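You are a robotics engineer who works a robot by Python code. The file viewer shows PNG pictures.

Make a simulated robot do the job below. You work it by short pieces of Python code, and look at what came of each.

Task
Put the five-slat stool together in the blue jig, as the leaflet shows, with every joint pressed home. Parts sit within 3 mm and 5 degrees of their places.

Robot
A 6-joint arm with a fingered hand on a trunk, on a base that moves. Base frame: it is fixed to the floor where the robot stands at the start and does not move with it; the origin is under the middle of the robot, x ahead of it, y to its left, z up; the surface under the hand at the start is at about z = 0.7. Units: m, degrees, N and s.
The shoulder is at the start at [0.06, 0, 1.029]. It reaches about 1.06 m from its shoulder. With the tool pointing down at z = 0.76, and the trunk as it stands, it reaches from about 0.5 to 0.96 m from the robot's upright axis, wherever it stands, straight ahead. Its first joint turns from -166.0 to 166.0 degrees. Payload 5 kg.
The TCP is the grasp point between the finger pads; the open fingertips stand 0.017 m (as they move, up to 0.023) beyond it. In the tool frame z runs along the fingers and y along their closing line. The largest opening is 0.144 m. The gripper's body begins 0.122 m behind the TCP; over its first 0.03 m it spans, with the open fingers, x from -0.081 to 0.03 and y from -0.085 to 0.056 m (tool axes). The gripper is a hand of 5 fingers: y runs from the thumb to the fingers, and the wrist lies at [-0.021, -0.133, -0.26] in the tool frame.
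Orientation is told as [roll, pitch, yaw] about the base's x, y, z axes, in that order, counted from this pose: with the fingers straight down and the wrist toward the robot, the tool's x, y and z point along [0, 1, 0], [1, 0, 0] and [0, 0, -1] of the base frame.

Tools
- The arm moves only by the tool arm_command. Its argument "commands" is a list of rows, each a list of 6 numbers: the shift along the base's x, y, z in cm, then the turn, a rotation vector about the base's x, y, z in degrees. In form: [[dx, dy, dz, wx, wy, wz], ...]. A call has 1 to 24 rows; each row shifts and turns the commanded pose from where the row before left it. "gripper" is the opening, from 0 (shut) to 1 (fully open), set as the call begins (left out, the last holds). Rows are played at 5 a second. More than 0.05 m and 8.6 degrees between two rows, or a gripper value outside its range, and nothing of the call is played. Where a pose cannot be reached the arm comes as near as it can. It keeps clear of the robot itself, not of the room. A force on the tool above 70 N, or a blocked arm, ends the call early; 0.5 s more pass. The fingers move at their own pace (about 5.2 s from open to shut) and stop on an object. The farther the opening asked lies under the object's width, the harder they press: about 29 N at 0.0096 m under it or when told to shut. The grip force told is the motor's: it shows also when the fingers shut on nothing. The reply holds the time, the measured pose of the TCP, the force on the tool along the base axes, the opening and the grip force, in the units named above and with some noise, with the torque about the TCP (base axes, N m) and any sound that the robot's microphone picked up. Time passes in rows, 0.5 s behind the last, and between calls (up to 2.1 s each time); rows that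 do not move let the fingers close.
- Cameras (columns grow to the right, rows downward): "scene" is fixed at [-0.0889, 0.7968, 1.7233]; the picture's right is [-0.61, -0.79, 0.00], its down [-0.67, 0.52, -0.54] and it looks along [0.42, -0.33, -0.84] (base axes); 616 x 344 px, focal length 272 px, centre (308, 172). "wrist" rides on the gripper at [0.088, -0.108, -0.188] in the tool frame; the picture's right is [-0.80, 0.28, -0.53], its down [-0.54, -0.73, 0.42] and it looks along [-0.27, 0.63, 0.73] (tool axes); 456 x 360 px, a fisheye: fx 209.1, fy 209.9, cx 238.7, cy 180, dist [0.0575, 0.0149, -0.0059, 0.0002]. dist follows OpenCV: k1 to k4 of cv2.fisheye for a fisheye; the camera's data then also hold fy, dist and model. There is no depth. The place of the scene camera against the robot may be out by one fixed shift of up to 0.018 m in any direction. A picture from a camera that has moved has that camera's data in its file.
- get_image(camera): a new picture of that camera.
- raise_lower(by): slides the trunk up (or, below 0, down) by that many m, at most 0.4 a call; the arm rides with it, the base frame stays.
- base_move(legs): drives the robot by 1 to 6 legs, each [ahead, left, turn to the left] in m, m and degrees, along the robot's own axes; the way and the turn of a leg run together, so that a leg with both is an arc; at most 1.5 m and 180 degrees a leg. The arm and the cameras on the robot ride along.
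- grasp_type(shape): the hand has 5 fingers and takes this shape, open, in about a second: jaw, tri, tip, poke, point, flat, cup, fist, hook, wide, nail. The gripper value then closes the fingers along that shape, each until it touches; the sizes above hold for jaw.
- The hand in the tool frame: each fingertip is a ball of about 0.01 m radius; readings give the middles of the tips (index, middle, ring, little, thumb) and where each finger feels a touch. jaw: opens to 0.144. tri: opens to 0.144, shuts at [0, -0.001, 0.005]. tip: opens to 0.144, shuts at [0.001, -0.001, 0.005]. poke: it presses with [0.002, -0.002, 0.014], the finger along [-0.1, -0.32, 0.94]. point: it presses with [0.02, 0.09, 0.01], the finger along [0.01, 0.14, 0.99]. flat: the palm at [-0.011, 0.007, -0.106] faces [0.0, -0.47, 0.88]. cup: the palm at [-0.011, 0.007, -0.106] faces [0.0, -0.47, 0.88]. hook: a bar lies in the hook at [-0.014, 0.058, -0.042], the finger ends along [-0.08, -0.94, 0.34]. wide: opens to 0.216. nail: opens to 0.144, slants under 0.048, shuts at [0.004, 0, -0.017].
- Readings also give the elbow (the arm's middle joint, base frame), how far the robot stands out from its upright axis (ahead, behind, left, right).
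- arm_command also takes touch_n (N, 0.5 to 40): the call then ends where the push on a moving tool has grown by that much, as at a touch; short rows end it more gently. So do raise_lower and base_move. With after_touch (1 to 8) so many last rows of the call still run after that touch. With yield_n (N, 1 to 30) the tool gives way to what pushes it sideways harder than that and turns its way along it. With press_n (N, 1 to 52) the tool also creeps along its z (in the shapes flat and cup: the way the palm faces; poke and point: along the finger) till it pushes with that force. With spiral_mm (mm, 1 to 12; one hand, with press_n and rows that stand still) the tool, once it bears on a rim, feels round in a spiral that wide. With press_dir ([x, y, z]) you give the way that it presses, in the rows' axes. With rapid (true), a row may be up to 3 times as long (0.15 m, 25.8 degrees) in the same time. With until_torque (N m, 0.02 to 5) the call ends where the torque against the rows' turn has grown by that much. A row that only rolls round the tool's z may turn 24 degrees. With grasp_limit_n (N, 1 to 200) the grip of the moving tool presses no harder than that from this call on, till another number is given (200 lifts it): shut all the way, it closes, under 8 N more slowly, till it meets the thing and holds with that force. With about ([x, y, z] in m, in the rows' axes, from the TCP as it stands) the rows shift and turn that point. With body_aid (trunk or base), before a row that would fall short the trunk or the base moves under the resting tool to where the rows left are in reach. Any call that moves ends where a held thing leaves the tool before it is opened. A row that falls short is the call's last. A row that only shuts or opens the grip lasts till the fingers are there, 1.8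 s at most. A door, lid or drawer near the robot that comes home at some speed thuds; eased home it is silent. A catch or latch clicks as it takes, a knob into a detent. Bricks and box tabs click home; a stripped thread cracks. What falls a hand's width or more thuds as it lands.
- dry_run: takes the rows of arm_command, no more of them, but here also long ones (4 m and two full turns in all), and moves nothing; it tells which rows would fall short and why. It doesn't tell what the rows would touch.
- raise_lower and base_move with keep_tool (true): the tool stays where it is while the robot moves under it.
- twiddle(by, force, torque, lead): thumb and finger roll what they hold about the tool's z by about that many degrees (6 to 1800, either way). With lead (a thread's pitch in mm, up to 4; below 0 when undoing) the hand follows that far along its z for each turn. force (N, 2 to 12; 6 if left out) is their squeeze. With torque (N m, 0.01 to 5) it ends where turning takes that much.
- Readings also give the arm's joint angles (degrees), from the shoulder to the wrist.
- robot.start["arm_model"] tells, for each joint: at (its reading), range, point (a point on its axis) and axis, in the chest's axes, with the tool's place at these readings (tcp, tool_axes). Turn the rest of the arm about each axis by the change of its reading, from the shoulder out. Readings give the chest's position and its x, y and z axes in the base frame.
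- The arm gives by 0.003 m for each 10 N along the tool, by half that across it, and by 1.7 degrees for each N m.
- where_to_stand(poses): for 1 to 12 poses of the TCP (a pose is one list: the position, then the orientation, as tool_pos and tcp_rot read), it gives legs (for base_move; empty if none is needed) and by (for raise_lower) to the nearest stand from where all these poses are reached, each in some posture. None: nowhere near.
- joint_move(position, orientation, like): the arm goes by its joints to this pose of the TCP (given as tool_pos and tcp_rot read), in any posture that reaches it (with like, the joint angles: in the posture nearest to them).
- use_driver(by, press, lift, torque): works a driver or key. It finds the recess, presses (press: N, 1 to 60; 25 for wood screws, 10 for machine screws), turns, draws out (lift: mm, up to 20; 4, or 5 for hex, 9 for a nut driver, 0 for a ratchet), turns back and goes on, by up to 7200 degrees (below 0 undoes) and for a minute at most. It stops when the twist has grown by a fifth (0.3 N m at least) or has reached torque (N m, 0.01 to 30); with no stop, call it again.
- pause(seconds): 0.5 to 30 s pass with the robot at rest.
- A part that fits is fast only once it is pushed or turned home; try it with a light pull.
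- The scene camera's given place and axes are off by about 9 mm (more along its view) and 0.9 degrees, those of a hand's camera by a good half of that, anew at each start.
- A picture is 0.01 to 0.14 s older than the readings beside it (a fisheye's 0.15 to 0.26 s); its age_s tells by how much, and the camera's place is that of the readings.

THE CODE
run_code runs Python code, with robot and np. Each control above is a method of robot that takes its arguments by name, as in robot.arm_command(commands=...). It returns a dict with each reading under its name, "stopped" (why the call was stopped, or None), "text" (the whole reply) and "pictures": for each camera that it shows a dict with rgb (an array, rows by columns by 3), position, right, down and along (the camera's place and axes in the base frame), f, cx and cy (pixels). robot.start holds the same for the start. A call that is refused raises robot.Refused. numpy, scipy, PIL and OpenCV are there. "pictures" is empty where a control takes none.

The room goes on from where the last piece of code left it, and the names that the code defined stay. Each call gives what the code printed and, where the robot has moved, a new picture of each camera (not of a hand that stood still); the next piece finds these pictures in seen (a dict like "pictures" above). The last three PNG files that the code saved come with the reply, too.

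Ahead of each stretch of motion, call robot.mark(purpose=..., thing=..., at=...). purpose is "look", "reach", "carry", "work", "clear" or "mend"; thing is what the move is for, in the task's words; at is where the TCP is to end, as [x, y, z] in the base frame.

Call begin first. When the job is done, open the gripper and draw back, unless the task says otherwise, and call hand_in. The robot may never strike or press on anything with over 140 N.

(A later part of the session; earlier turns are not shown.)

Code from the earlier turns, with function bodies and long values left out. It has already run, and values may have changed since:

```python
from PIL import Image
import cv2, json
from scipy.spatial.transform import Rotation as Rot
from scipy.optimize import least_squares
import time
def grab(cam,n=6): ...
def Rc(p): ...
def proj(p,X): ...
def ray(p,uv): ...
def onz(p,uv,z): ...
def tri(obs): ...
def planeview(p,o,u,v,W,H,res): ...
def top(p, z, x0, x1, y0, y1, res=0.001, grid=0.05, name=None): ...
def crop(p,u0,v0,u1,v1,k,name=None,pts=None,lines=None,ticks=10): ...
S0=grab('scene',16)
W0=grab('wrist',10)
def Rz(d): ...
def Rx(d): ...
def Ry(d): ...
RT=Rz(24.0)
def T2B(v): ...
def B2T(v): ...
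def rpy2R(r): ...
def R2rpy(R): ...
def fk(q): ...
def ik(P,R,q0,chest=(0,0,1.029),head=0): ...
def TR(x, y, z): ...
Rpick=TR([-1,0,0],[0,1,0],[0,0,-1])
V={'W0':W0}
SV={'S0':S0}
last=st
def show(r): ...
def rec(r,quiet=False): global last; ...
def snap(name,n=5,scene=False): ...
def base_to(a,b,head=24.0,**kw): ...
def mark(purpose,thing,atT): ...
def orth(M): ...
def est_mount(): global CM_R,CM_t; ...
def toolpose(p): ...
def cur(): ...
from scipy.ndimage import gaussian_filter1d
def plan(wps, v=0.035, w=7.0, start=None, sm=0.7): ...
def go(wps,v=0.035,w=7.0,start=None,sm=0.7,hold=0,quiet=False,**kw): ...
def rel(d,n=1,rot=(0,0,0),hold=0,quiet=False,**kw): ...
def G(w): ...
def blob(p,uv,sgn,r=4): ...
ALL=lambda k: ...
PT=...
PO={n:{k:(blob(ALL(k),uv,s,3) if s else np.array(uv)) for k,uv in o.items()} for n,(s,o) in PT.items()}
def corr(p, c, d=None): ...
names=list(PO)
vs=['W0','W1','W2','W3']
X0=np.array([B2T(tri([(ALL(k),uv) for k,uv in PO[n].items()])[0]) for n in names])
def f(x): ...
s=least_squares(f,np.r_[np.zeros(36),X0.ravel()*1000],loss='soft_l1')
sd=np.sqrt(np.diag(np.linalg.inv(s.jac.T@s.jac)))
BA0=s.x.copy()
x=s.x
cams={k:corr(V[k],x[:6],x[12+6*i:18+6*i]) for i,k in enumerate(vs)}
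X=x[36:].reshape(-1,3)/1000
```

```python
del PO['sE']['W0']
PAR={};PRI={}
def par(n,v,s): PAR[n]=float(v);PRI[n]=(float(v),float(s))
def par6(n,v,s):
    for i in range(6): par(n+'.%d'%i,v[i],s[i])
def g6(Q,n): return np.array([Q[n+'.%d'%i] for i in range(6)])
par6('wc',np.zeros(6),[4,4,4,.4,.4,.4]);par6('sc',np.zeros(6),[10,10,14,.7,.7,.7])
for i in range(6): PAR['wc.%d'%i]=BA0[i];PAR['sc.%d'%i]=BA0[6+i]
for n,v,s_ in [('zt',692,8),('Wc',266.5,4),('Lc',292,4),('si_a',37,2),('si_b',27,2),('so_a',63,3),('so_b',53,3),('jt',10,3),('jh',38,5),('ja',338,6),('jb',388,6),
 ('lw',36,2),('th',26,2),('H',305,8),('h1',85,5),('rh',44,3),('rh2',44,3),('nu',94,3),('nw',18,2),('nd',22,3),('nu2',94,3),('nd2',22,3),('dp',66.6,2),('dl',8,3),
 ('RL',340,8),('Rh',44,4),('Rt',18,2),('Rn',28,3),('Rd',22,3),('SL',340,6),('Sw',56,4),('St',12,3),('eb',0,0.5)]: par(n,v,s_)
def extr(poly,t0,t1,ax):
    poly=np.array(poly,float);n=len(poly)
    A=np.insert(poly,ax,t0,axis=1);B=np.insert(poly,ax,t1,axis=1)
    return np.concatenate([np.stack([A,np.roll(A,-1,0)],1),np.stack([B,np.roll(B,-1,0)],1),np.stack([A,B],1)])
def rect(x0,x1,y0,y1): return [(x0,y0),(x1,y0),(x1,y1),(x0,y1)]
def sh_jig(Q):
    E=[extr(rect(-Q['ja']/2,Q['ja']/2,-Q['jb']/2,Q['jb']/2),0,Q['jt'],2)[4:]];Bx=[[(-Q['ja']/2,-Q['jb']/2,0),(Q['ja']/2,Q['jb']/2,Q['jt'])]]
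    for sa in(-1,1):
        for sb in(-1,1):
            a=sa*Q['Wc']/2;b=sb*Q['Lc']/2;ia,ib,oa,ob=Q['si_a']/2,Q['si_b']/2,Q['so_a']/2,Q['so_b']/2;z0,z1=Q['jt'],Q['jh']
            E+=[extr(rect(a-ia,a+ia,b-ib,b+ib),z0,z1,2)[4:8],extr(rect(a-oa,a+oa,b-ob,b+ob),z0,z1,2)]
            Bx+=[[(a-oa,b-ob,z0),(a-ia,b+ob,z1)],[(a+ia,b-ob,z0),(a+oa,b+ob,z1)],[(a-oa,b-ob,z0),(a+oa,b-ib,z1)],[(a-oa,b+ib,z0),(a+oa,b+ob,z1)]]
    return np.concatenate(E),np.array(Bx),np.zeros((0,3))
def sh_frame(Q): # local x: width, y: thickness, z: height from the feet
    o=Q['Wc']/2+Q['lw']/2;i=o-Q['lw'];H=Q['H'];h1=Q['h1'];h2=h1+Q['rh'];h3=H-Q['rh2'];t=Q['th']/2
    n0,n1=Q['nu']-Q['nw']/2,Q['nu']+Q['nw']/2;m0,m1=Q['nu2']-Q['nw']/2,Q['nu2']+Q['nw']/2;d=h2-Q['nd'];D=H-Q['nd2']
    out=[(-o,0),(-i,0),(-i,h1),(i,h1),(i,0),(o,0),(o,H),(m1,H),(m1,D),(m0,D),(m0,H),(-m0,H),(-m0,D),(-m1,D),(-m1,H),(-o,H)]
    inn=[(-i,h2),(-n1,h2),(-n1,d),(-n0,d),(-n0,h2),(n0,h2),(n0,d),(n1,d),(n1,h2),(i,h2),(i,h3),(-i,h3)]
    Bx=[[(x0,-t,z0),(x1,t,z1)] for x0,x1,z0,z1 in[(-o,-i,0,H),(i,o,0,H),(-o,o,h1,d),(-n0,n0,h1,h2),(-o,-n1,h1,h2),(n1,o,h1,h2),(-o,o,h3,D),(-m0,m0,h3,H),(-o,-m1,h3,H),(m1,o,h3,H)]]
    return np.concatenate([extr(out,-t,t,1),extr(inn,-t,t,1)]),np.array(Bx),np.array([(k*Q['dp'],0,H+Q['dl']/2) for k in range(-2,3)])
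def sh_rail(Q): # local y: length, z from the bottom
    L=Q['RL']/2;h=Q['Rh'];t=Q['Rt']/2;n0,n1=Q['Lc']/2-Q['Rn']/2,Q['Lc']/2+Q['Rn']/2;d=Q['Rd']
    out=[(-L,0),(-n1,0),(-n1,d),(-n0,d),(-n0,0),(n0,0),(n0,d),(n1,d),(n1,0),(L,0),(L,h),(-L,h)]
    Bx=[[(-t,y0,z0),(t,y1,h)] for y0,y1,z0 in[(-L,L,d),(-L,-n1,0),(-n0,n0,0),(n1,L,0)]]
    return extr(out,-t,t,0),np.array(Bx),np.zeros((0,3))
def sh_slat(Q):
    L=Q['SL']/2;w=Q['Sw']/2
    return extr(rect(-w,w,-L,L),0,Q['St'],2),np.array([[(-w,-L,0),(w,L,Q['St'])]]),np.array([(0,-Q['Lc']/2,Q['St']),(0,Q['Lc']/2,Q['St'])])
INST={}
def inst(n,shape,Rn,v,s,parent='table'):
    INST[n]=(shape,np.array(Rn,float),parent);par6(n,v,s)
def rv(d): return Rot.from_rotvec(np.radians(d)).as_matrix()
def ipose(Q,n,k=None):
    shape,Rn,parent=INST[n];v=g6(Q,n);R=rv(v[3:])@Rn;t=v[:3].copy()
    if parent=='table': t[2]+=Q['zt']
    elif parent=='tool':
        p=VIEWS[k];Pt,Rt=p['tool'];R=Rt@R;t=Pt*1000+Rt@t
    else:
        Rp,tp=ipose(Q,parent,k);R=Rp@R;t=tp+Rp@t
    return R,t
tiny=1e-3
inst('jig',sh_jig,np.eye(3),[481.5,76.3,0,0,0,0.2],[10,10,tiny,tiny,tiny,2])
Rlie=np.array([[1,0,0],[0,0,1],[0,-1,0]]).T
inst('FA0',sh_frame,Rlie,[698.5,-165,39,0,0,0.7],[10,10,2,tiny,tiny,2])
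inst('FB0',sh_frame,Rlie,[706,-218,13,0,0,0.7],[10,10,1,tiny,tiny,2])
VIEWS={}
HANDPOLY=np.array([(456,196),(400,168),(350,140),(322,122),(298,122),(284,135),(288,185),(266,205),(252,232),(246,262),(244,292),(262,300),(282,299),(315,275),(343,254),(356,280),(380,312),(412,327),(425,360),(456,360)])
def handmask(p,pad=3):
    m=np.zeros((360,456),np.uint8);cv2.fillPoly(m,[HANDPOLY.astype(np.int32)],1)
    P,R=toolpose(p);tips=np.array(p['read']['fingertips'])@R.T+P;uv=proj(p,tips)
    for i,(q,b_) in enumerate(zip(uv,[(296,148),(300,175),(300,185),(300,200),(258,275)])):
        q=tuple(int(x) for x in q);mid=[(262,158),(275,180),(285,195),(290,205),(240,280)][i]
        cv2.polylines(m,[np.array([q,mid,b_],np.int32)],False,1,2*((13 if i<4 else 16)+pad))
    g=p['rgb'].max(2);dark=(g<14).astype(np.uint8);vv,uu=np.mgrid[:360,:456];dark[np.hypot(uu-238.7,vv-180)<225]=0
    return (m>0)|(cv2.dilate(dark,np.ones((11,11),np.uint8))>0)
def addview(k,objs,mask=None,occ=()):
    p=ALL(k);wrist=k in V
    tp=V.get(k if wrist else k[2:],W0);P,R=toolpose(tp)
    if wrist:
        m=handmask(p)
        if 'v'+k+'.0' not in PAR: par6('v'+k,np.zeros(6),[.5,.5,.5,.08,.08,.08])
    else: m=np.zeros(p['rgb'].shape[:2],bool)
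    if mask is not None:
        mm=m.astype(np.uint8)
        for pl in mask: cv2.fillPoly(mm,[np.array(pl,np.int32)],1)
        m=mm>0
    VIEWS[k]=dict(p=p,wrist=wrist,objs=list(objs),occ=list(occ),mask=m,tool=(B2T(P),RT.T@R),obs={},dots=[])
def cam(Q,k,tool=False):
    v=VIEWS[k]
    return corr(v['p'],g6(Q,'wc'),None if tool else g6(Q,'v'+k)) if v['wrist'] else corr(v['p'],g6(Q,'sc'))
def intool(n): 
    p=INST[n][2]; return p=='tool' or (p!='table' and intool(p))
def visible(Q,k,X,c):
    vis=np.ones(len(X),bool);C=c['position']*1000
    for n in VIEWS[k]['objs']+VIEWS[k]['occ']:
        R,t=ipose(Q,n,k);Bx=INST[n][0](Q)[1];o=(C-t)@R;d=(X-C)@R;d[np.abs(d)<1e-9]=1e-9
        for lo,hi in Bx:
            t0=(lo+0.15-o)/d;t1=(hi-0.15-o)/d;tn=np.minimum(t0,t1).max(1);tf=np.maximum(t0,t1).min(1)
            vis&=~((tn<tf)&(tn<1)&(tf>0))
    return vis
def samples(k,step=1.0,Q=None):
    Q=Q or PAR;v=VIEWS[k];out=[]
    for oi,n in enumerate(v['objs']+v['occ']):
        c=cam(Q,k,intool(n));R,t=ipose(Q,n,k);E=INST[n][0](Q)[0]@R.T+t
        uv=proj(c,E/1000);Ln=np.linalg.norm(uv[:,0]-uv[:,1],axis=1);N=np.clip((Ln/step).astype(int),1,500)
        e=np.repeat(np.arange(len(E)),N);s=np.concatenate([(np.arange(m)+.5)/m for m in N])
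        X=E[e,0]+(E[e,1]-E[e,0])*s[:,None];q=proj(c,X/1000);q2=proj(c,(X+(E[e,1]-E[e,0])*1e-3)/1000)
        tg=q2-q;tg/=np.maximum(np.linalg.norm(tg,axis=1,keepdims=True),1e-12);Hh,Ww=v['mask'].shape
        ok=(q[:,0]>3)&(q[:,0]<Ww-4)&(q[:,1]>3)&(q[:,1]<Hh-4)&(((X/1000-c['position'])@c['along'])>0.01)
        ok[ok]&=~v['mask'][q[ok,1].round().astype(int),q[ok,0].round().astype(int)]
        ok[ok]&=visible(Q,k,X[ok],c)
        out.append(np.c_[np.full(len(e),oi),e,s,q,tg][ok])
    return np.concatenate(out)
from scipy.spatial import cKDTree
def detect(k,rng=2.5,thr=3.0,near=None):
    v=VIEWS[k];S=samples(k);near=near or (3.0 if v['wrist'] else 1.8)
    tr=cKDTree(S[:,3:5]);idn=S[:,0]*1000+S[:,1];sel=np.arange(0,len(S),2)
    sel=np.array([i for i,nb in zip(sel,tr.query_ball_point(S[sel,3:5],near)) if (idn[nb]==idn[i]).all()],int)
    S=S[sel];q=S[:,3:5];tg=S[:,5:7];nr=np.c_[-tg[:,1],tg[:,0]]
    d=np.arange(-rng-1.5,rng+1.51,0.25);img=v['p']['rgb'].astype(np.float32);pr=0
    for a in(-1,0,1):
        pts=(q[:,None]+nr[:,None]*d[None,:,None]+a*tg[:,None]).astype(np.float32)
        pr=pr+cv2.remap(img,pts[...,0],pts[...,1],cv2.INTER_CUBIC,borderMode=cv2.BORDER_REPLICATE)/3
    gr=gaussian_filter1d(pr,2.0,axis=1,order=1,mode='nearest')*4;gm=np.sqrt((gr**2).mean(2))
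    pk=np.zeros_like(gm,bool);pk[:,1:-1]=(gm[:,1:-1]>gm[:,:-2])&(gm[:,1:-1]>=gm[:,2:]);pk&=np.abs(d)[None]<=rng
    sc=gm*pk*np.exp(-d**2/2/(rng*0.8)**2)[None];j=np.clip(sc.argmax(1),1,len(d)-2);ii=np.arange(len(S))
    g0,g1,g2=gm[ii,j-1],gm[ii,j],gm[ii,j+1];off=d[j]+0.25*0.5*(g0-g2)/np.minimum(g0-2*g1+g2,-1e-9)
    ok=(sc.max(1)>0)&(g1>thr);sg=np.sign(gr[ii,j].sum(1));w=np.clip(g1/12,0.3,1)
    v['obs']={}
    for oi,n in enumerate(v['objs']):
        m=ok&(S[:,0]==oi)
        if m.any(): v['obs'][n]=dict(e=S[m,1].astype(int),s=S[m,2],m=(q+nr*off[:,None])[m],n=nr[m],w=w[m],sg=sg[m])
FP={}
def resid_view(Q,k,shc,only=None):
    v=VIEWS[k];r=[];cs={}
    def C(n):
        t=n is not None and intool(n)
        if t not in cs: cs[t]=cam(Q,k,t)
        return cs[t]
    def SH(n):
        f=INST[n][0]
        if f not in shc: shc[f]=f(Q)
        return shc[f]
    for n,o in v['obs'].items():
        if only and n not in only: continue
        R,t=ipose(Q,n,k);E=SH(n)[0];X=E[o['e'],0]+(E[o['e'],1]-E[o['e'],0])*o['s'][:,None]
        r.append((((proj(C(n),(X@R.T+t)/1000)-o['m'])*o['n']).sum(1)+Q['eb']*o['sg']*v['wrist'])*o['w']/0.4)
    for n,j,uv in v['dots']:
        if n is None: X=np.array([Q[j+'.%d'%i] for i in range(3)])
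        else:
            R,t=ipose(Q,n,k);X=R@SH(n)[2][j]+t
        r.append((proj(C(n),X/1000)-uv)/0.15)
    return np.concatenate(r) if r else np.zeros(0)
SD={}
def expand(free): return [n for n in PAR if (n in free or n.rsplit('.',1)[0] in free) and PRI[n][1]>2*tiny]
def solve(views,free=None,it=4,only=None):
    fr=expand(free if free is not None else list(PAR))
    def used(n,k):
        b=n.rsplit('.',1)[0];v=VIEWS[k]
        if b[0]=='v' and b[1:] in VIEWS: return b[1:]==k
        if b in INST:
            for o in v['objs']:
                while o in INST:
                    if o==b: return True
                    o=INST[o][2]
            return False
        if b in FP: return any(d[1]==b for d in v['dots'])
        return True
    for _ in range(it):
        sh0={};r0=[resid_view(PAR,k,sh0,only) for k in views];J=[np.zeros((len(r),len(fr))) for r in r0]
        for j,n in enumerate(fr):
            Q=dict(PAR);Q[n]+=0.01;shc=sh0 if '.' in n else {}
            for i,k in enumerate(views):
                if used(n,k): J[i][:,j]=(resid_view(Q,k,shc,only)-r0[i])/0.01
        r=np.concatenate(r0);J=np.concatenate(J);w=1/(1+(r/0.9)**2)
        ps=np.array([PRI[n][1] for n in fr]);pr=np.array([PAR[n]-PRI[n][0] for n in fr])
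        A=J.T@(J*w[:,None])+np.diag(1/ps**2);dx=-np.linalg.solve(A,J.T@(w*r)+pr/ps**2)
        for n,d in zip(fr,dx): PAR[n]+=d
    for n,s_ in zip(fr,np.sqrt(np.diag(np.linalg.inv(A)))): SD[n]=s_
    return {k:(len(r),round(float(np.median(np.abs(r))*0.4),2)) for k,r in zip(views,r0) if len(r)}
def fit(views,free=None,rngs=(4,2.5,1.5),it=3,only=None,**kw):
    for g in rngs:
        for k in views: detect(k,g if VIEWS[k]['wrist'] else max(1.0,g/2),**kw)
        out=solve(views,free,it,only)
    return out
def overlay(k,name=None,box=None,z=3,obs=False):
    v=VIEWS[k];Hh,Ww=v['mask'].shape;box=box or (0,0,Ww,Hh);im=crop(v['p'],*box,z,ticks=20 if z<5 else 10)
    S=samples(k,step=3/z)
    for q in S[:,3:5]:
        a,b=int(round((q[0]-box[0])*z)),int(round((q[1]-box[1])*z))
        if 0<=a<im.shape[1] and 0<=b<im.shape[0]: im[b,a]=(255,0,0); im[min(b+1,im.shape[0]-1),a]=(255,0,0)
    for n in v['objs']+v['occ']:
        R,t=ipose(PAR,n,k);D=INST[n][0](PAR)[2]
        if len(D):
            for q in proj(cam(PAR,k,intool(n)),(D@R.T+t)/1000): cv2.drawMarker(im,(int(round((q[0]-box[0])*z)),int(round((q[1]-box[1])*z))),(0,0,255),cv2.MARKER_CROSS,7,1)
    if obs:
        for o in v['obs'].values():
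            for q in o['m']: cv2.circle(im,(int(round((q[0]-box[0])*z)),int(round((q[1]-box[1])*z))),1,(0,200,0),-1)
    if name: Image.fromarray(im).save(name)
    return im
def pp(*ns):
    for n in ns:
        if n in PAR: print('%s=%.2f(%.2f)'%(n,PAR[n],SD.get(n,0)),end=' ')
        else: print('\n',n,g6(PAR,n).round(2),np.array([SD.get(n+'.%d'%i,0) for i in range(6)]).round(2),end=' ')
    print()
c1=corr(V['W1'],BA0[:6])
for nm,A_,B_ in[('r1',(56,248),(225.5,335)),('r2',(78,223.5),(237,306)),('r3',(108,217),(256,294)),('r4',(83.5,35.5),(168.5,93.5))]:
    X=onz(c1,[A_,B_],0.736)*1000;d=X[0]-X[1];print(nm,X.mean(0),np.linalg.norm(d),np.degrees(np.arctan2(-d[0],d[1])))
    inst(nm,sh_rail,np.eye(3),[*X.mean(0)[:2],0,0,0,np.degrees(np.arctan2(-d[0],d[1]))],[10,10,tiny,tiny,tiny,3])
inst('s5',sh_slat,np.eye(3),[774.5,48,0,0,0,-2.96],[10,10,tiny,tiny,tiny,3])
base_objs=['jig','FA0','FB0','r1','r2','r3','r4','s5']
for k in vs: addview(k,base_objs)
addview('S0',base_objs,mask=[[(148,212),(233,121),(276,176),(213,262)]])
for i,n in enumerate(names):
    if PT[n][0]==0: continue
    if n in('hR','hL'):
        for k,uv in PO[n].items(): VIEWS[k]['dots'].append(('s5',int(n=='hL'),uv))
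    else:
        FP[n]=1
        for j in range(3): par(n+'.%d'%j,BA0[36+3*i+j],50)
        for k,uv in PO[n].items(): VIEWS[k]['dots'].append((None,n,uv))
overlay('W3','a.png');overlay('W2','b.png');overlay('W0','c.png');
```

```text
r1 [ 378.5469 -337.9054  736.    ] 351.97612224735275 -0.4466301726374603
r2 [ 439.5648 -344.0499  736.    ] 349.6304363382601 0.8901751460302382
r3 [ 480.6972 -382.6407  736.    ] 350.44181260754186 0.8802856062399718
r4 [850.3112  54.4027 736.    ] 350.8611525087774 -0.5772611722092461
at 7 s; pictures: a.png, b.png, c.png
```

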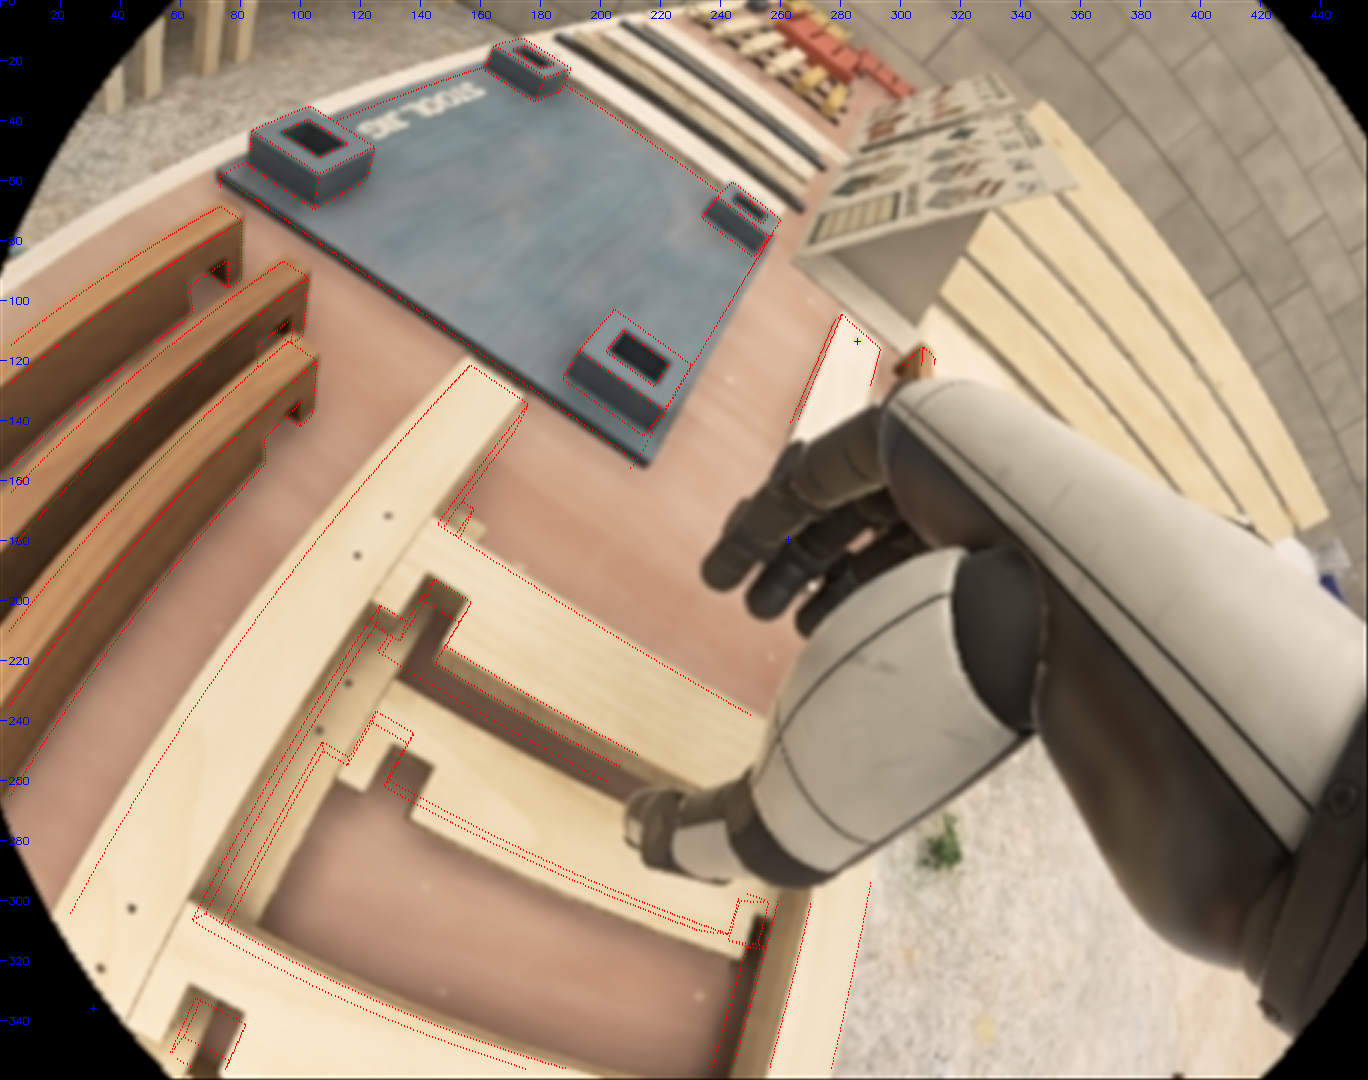

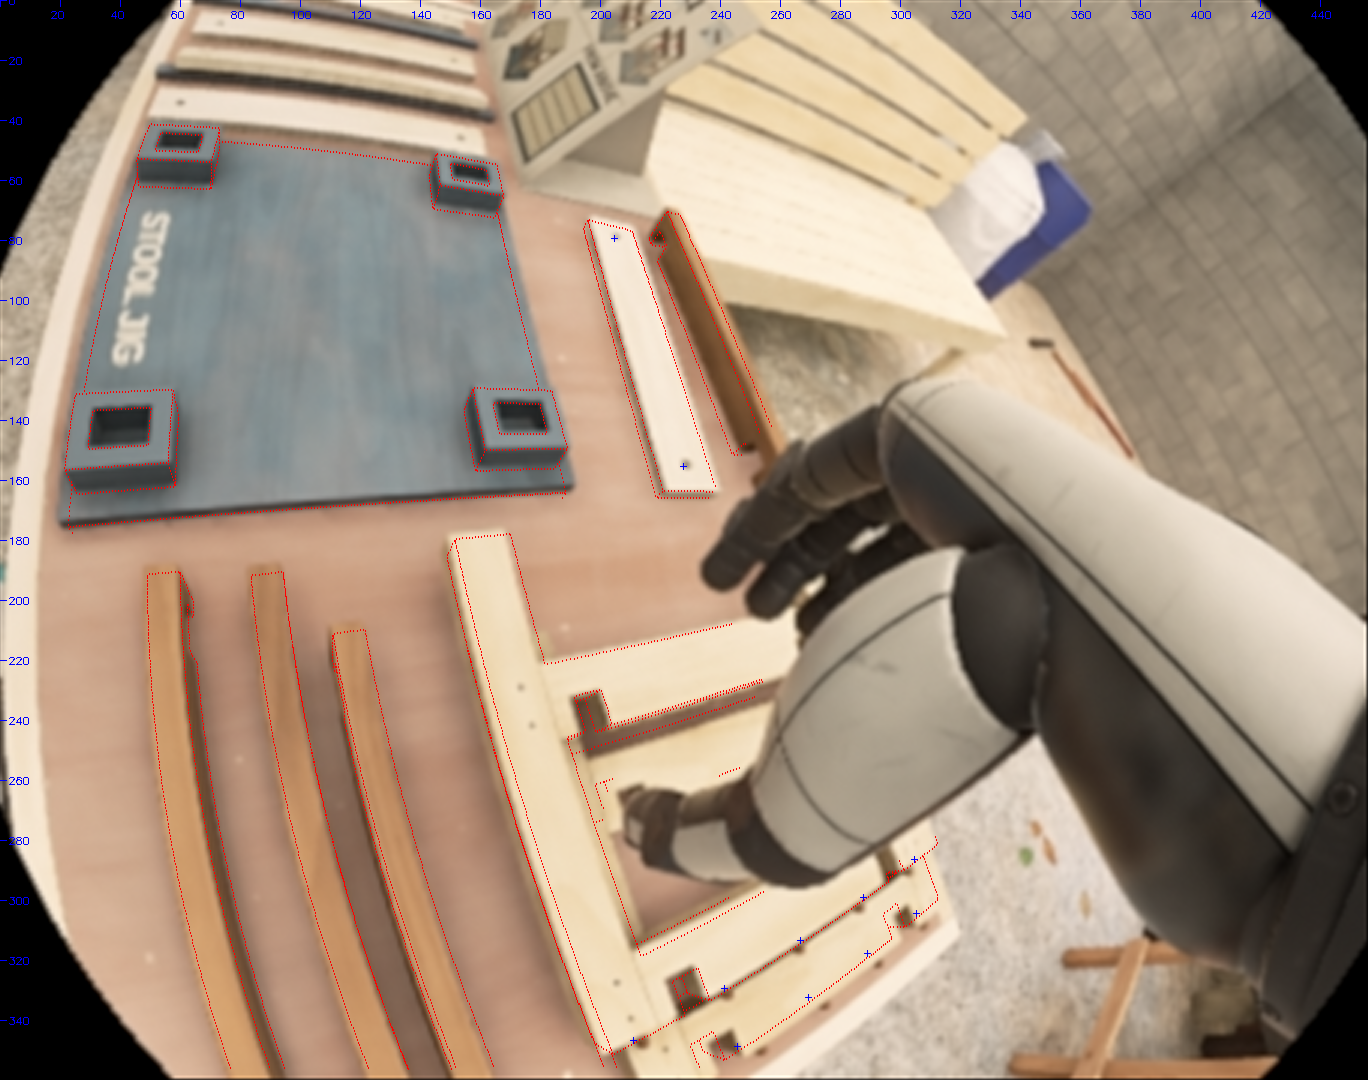

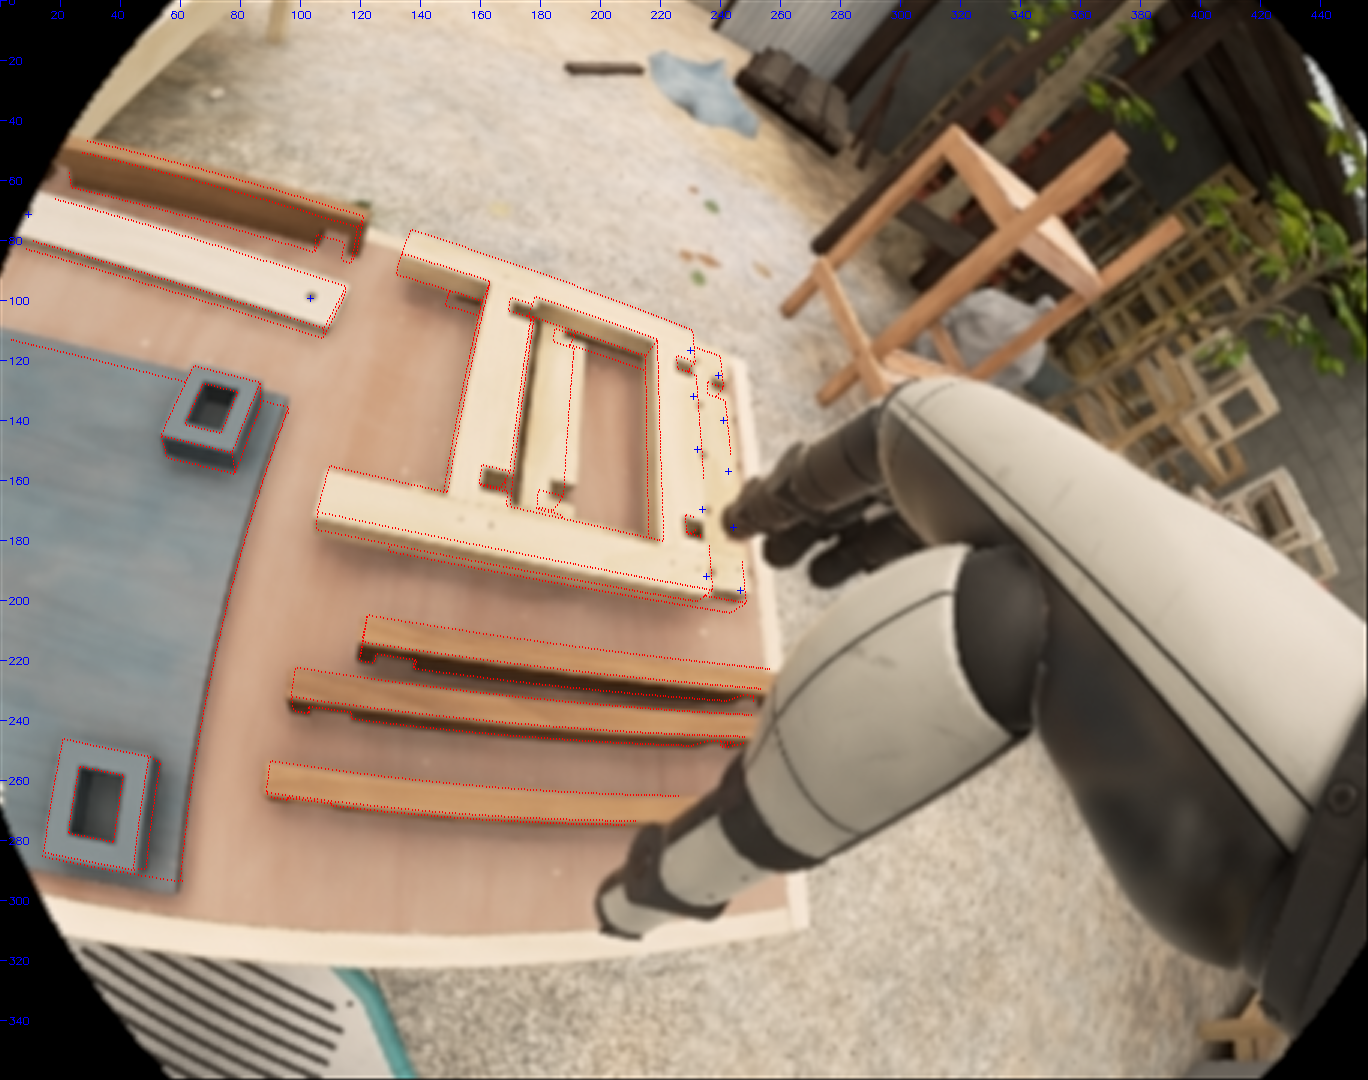

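```python
def setp(n,v,s=None): par(n,v,PRI[n][1] if s is None else s)
setp('FB0.1',-230);setp('FB0.0',708);setp('FA0.1',-162.5);setp('FA0.0',697);setp('RL',350);setp('ja',348);setp('jt',8);setp('jh',36);setp('zt',694);setp('FA0.2',38);setp('St',10)
t=time.time()
allv=vs+['S0']
print(fit(allv,rngs=(4,3,2,1.5),it=2),time.time()-t)
DIM=['zt','Wc','Lc','si_a','si_b','so_a','so_b','jt','jh','ja','jb','lw','th','H','h1','rh','rh2','nu','nw','nd','nu2','nd2','RL','Rh','Rt','Rn','Rd','SL','Sw','St','eb']
pp(*DIM);pp('wc','sc',*base_objs,*['v'+k for k in vs])
overlay('W3','a.png');overlay('W2','b.png');overlay('W1','c.png');
```

```text
{'W0': (1359, 0.1), 'W1': (1255, 0.1), 'W2': (1299, 0.13), 'W3': (1433, 0.11), 'S0': (552, 0.11)} 4.036257743835449
zt=695.88(3.49) Wc=265.48(0.80) Lc=291.22(0.90) si_a=37.50(0.30) si_b=27.04(0.24) so_a=64.38(0.26) so_b=53.78(0.24) jt=10.89(0.24) jh=36.64(0.26) ja=351.23(1.06) jb=389.18(1.18) lw=35.96(0.13) th=24.81(0.16) H=302.19(0.93) h1=85.68(0.32) rh=46.08(0.17) rh2=46.21(0.25) nu=92.02(0.36) nw=19.71(0.34) nd=23.13(0.19) nu2=91.68(0.34) nd2=23.15(0.36) RL=345.27(1.23) Rh=44.92(0.20) Rt=18.50(0.08) Rn=27.27(0.70) Rd=23.16(0.69) SL=344.96(1.65) Sw=56.73(0.30) St=11.61(0.27) eb=-0.06(0.01) 

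 wc [ 1.35 -0.64  2.86  0.59 -0.15 -0.13] [1.91 1.52 2.52 0.13 0.11 0.17] 
 sc [ 8.08 -2.06  1.76  0.76 -0.09 -0.1 ] [4.43 2.82 4.54 0.08 0.15 0.2 ] 
 jig [480.7   76.     0.     0.     0.     0.58] [1.2  0.93 0.   0.   0.   0.23] 
 FA0 [ 692.81 -161.93   38.5     0.      0.      0.57] [0.67 0.81 0.23 0.   0.   0.23] 
 FB0 [ 715.51 -222.27   12.7     0.      0.      0.51] [0.78 0.9  0.33 0.   0.   0.24] 
 r1 [ 378.74 -337.62    0.      0.      0.     -0.31] [0.81 0.93 0.   0.   0.   0.23] 
 r2 [ 439.03 -342.44    0.      0.      0.      0.97] [0.75 0.86 0.   0.   0.   0.24] 
 r3 [ 478.61 -381.29    0.      0.      0.      0.59] [0.85 0.83 0.   0.   0.   0.24] 
 r4 [848.91  52.18   0.     0.     0.     1.38] [1.49 1.78 0.   0.   0.   0.24] 
 s5 [773.22  48.98   0.     0.     0.    -2.66] [1.34 1.35 0.   0.   0.   0.24] 
 vW0 [-1.24 -0.55 -0.61  0.01  0.06 -0.14] [0.4  0.39 0.36 0.05 0.05 0.04] 
 vW1 [ 1.41  1.24  0.36 -0.1  -0.11 -0.02] [0.37 0.34 0.31 0.04 0.05 0.04] 
 vW2 [ 0.42 -0.54  0.21 -0.03 -0.07 -0.09] [0.33 0.34 0.31 0.04 0.05 0.04] 
 vW3 [-0.56 -0.15  0.08  0.14  0.11  0.25] [0.42 0.45 0.4  0.05 0.05 0.04]
at 7 s; pictures: a.png, b.png, c.png
```

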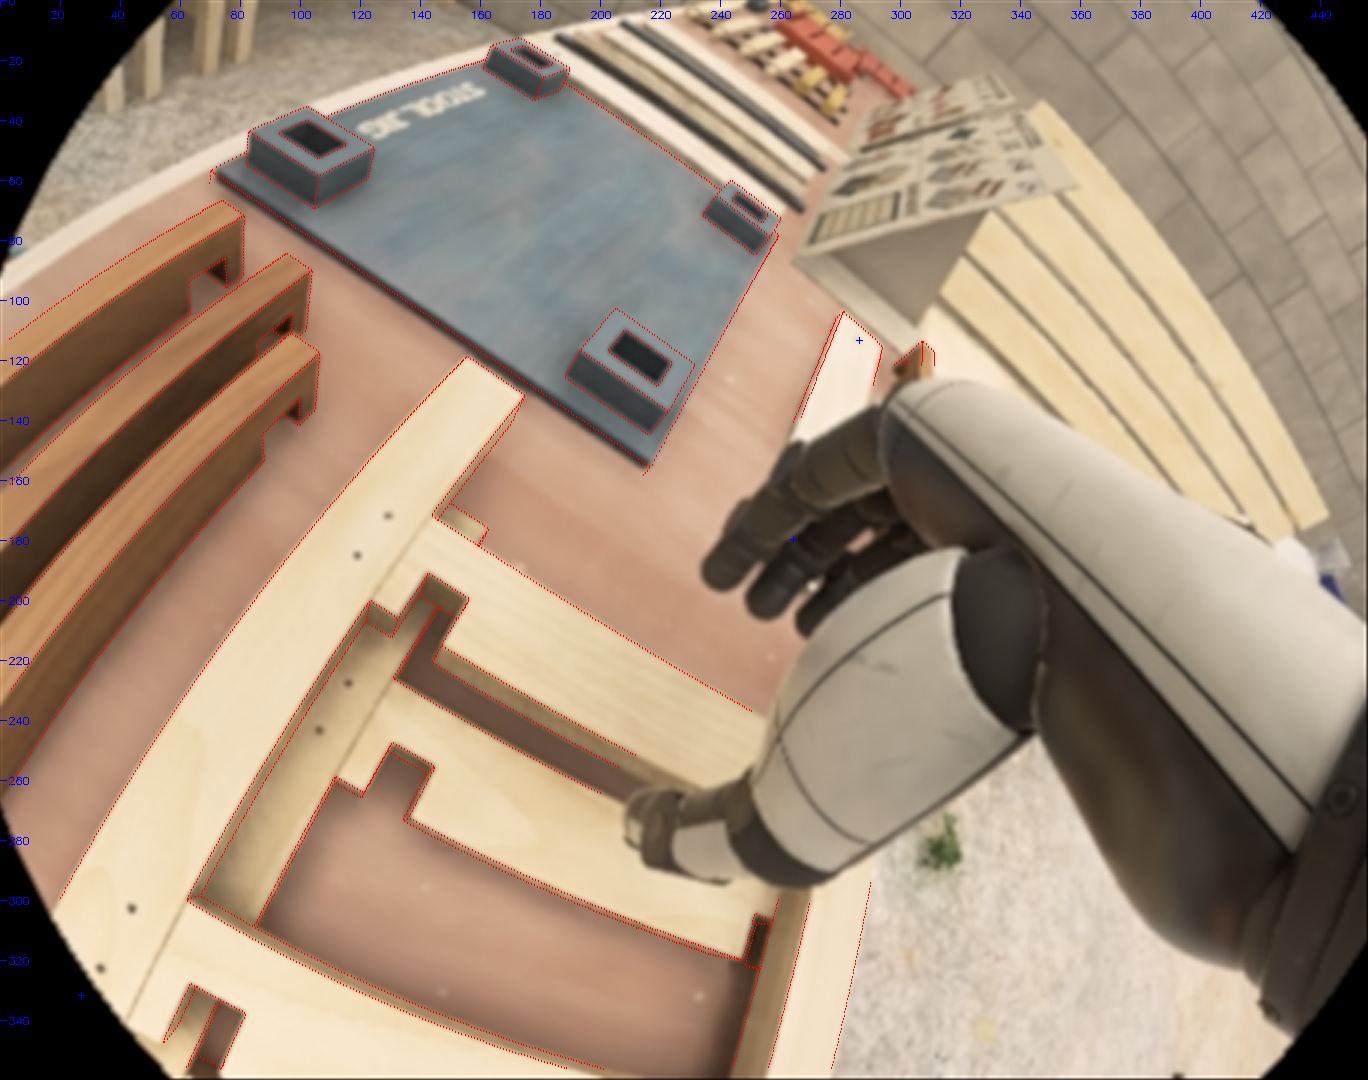

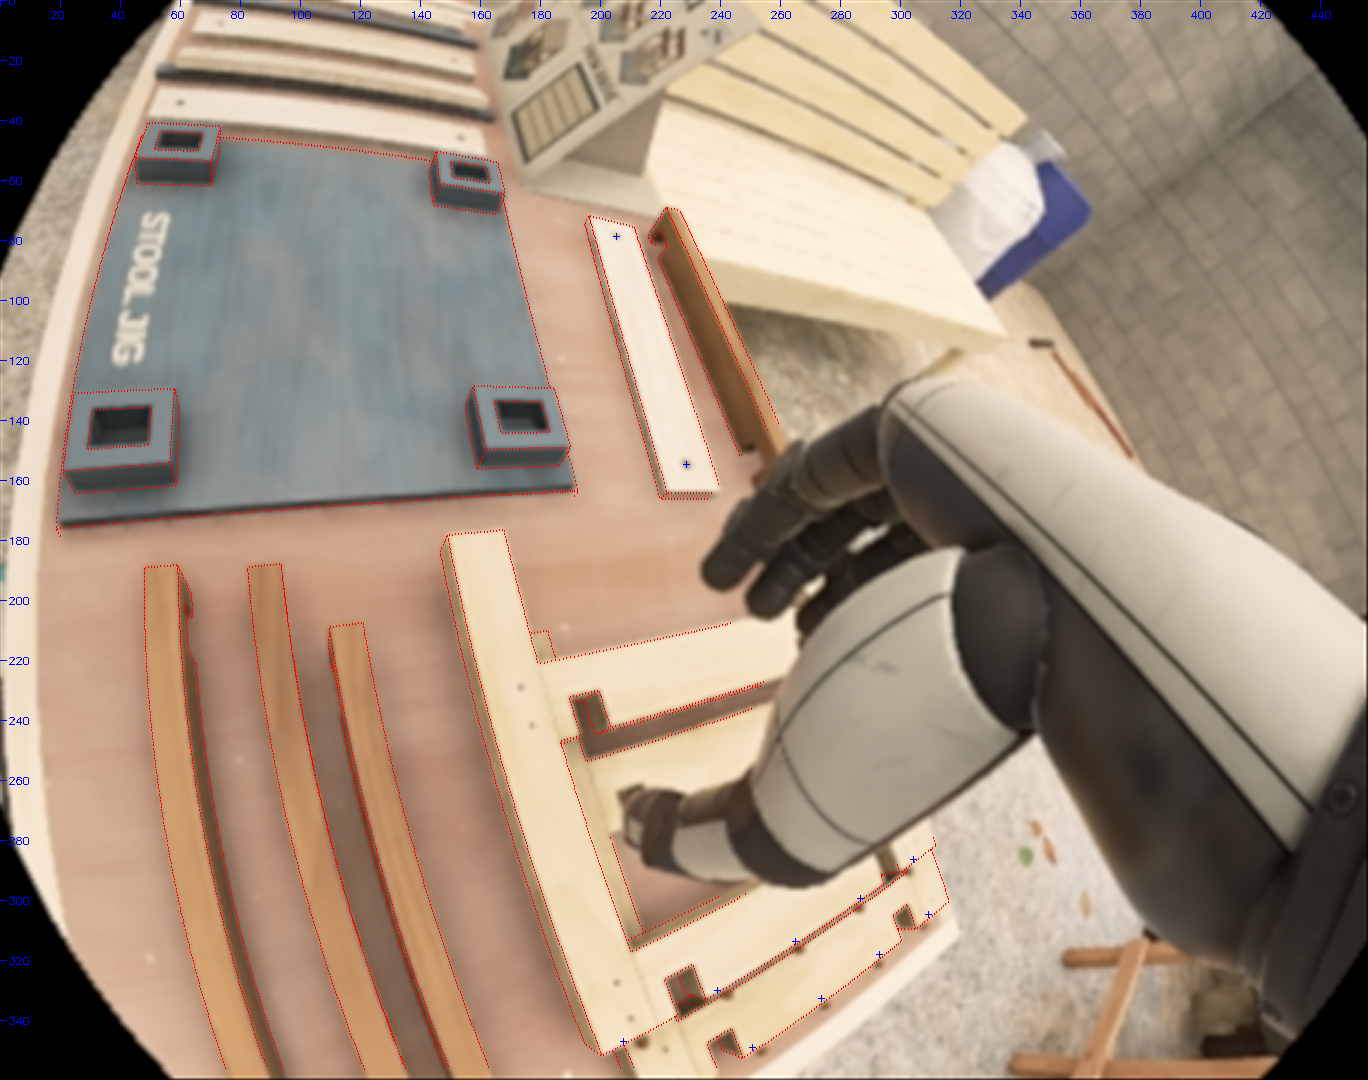

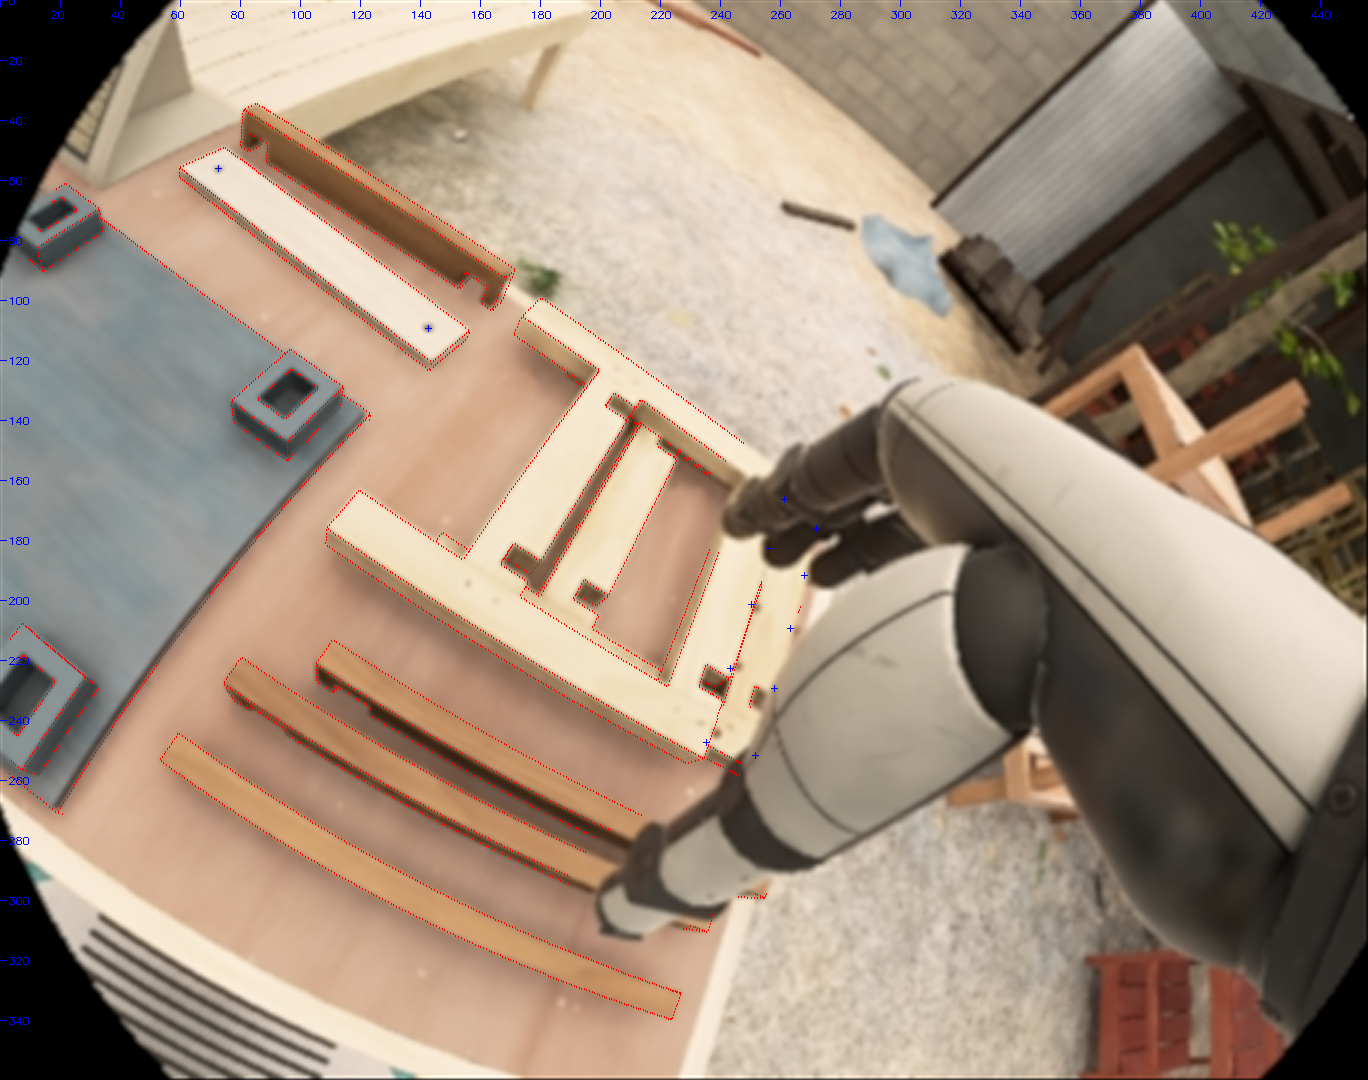

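```python
print(last['fingertips'],last['joint angles'],last['chest position'])
for k in vs:
    for i in range(6): PRI['v%s.%d'%(k,i)]=(0,[1,1,1,.15,.15,.15][i]*(2 if k=='W0' else 1))
print(fit(allv,rngs=(1.5,),it=3));pp(*DIM);pp('wc','sc',*base_objs,*['v'+k for k in vs])
def tipsview(k,name=None,box=(190,130,310,330),z=5):
    v=VIEWS[k];P,R=v['tool'];c=cam(PAR,k,True);im=crop(v['p'],*box,z)
    for t in v['p']['read']['fingertips']:
        X=P+R@t;q=proj(c,X);rad=209*0.01/np.linalg.norm(X-c['position'])
        cv2.circle(im,(int((q[0]-box[0])*z),int((q[1]-box[1])*z)),int(rad*z),(255,0,0),1)
    if name: Image.fromarray(im).save(name)
    return im
Image.fromarray(np.hstack([tipsview('W0'),tipsview('W3')])).save('a.png')
```

```text
[[0.0082, 0.0521, 0.0063], [-0.0168, 0.0522, 0.0056], [-0.0388, 0.0526, -0.0002], [-0.061, 0.0569, -0.0182], [-0.0005, -0.0539, 0.0038]] [15.5, 55.8, 0.0, 58.8, 7.6, 94.8, -145.3] [0.0745, -0.21, 1.0287]
{'W0': (1362, 0.11), 'W1': (1258, 0.1), 'W2': (1303, 0.14), 'W3': (1439, 0.11), 'S0': (555, 0.1)}
zt=696.26(3.61) Wc=264.98(1.07) Lc=291.07(1.18) si_a=37.37(0.32) si_b=27.13(0.24) so_a=64.27(0.31) so_b=53.89(0.27) jt=11.11(0.25) jh=36.87(0.28) ja=350.78(1.41) jb=388.87(1.56) lw=35.90(0.16) th=24.79(0.17) H=301.83(1.24) h1=85.60(0.39) rh=46.02(0.21) rh2=46.20(0.28) nu=91.83(0.43) nw=19.66(0.34) nd=23.13(0.20) nu2=91.52(0.41) nd2=23.25(0.31) RL=345.16(1.54) Rh=44.92(0.23) Rt=18.48(0.09) Rn=27.63(0.74) Rd=22.84(0.55) SL=345.23(1.85) Sw=56.70(0.33) St=11.54(0.27) eb=-0.06(0.01) 

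 wc [ 1.32 -1.54  3.08  0.44 -0.1   0.09] [2.04 1.71 2.6  0.15 0.13 0.2 ] 
 sc [ 2.33 -2.66  3.18  0.76  0.09  0.09] [4.82 3.13 5.45 0.08 0.16 0.22] 
 jig [482.28  76.94   0.     0.     0.     0.32] [1.51 1.41 0.   0.   0.   0.26] 
 FA0 [ 693.05 -161.87   38.57    0.      0.      0.32] [1.07 1.13 0.25 0.   0.   0.26] 
 FB0 [ 715.37 -222.15   12.7     0.      0.      0.3 ] [1.17 1.2  0.33 0.   0.   0.26] 
 r1 [ 378.64 -336.      0.      0.      0.     -0.55] [1.24 1.3  0.   0.   0.   0.26] 
 r2 [ 438.87 -340.87    0.      0.      0.      0.73] [1.14 1.23 0.   0.   0.   0.26] 
 r3 [ 478.26 -380.04    0.      0.      0.      0.35] [1.21 1.25 0.   0.   0.   0.26] 
 r4 [849.79  51.26   0.     0.     0.     1.11] [1.88 2.11 0.   0.   0.   0.27] 
 s5 [774.28  48.7    0.     0.     0.    -2.9 ] [1.69 1.73 0.   0.   0.   0.26] 
 vW0 [-3.57 -0.84 -1.95 -0.01  0.23 -0.2 ] [0.97 0.95 0.83 0.09 0.09 0.08] 
 vW1 [ 1.43  0.85  0.21 -0.12 -0.19 -0.06] [0.76 0.75 0.69 0.08 0.09 0.08] 
 vW2 [ 0.35 -0.87  0.41 -0.02 -0.06 -0.11] [0.61 0.63 0.59 0.08 0.08 0.08] 
 vW3 [-0.8   0.14  0.06  0.2   0.19  0.24] [0.8  0.84 0.74 0.08 0.09 0.08]
at 7 s; pictures: a.png
```

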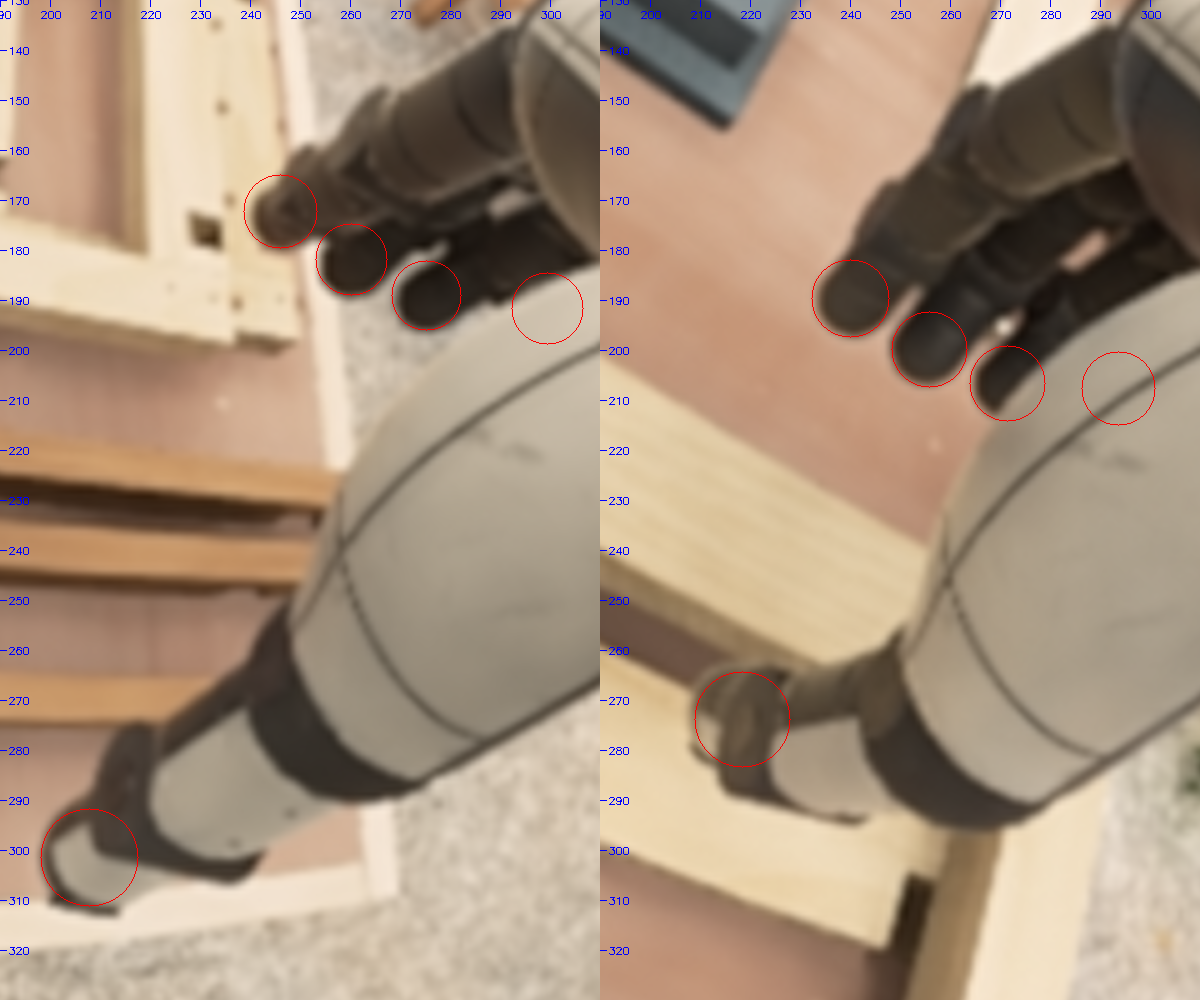

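```python
R_,t_=ipose(PAR,'FA0');g=(t_+R_@[-4,0,PAR['h1']+PAR['rh']/2])/1000;g[2]=0.738;print(g)
RgA=Rz(PAR['FA0.5'])@Rpick
mark('reach','first side frame',g)
r=go([(g+[0,0,0.03],RgA),(g,RgA)],v=0.012,touch_n=5,gripper=G(0.075))
if not r['stopped']:
    r=rel([0,0,0],2,gripper=0,hold=2);print(r['text'])
p=snap('W4');crop(p,0,0,456,360,3,'a.png',ticks=20);print(cur()[0])
```

```text
[ 0.6897 -0.2705  0.738 ]
t 10.4 stop: stopped in row 8: the force on the tool changed by as much as was asked; the commanded pose now lies on the row's line, as far along as the tool got | posT [ 0.6886 -0.2696  0.7431] rot [-0.5, 0.1, 114.5] | F_T [-0.2  1.   0.4] M_T [-0.09 -0.01  0.  ] | open 0.0749 grip 0.1
    touch: [-, -, -, -, [0.0057, -0.0552, 0.0173]]
    joints allow a turn about the tool's z of: [90.0, -20.0]
    stopped in row 8: the force on the tool changed by as much as was asked; the commanded pose now lies on the row's line, as far along as the tool got
[ 0.6881 -0.2697  0.7431]
at 10 s; pictures: scene, wrist, a.png
```

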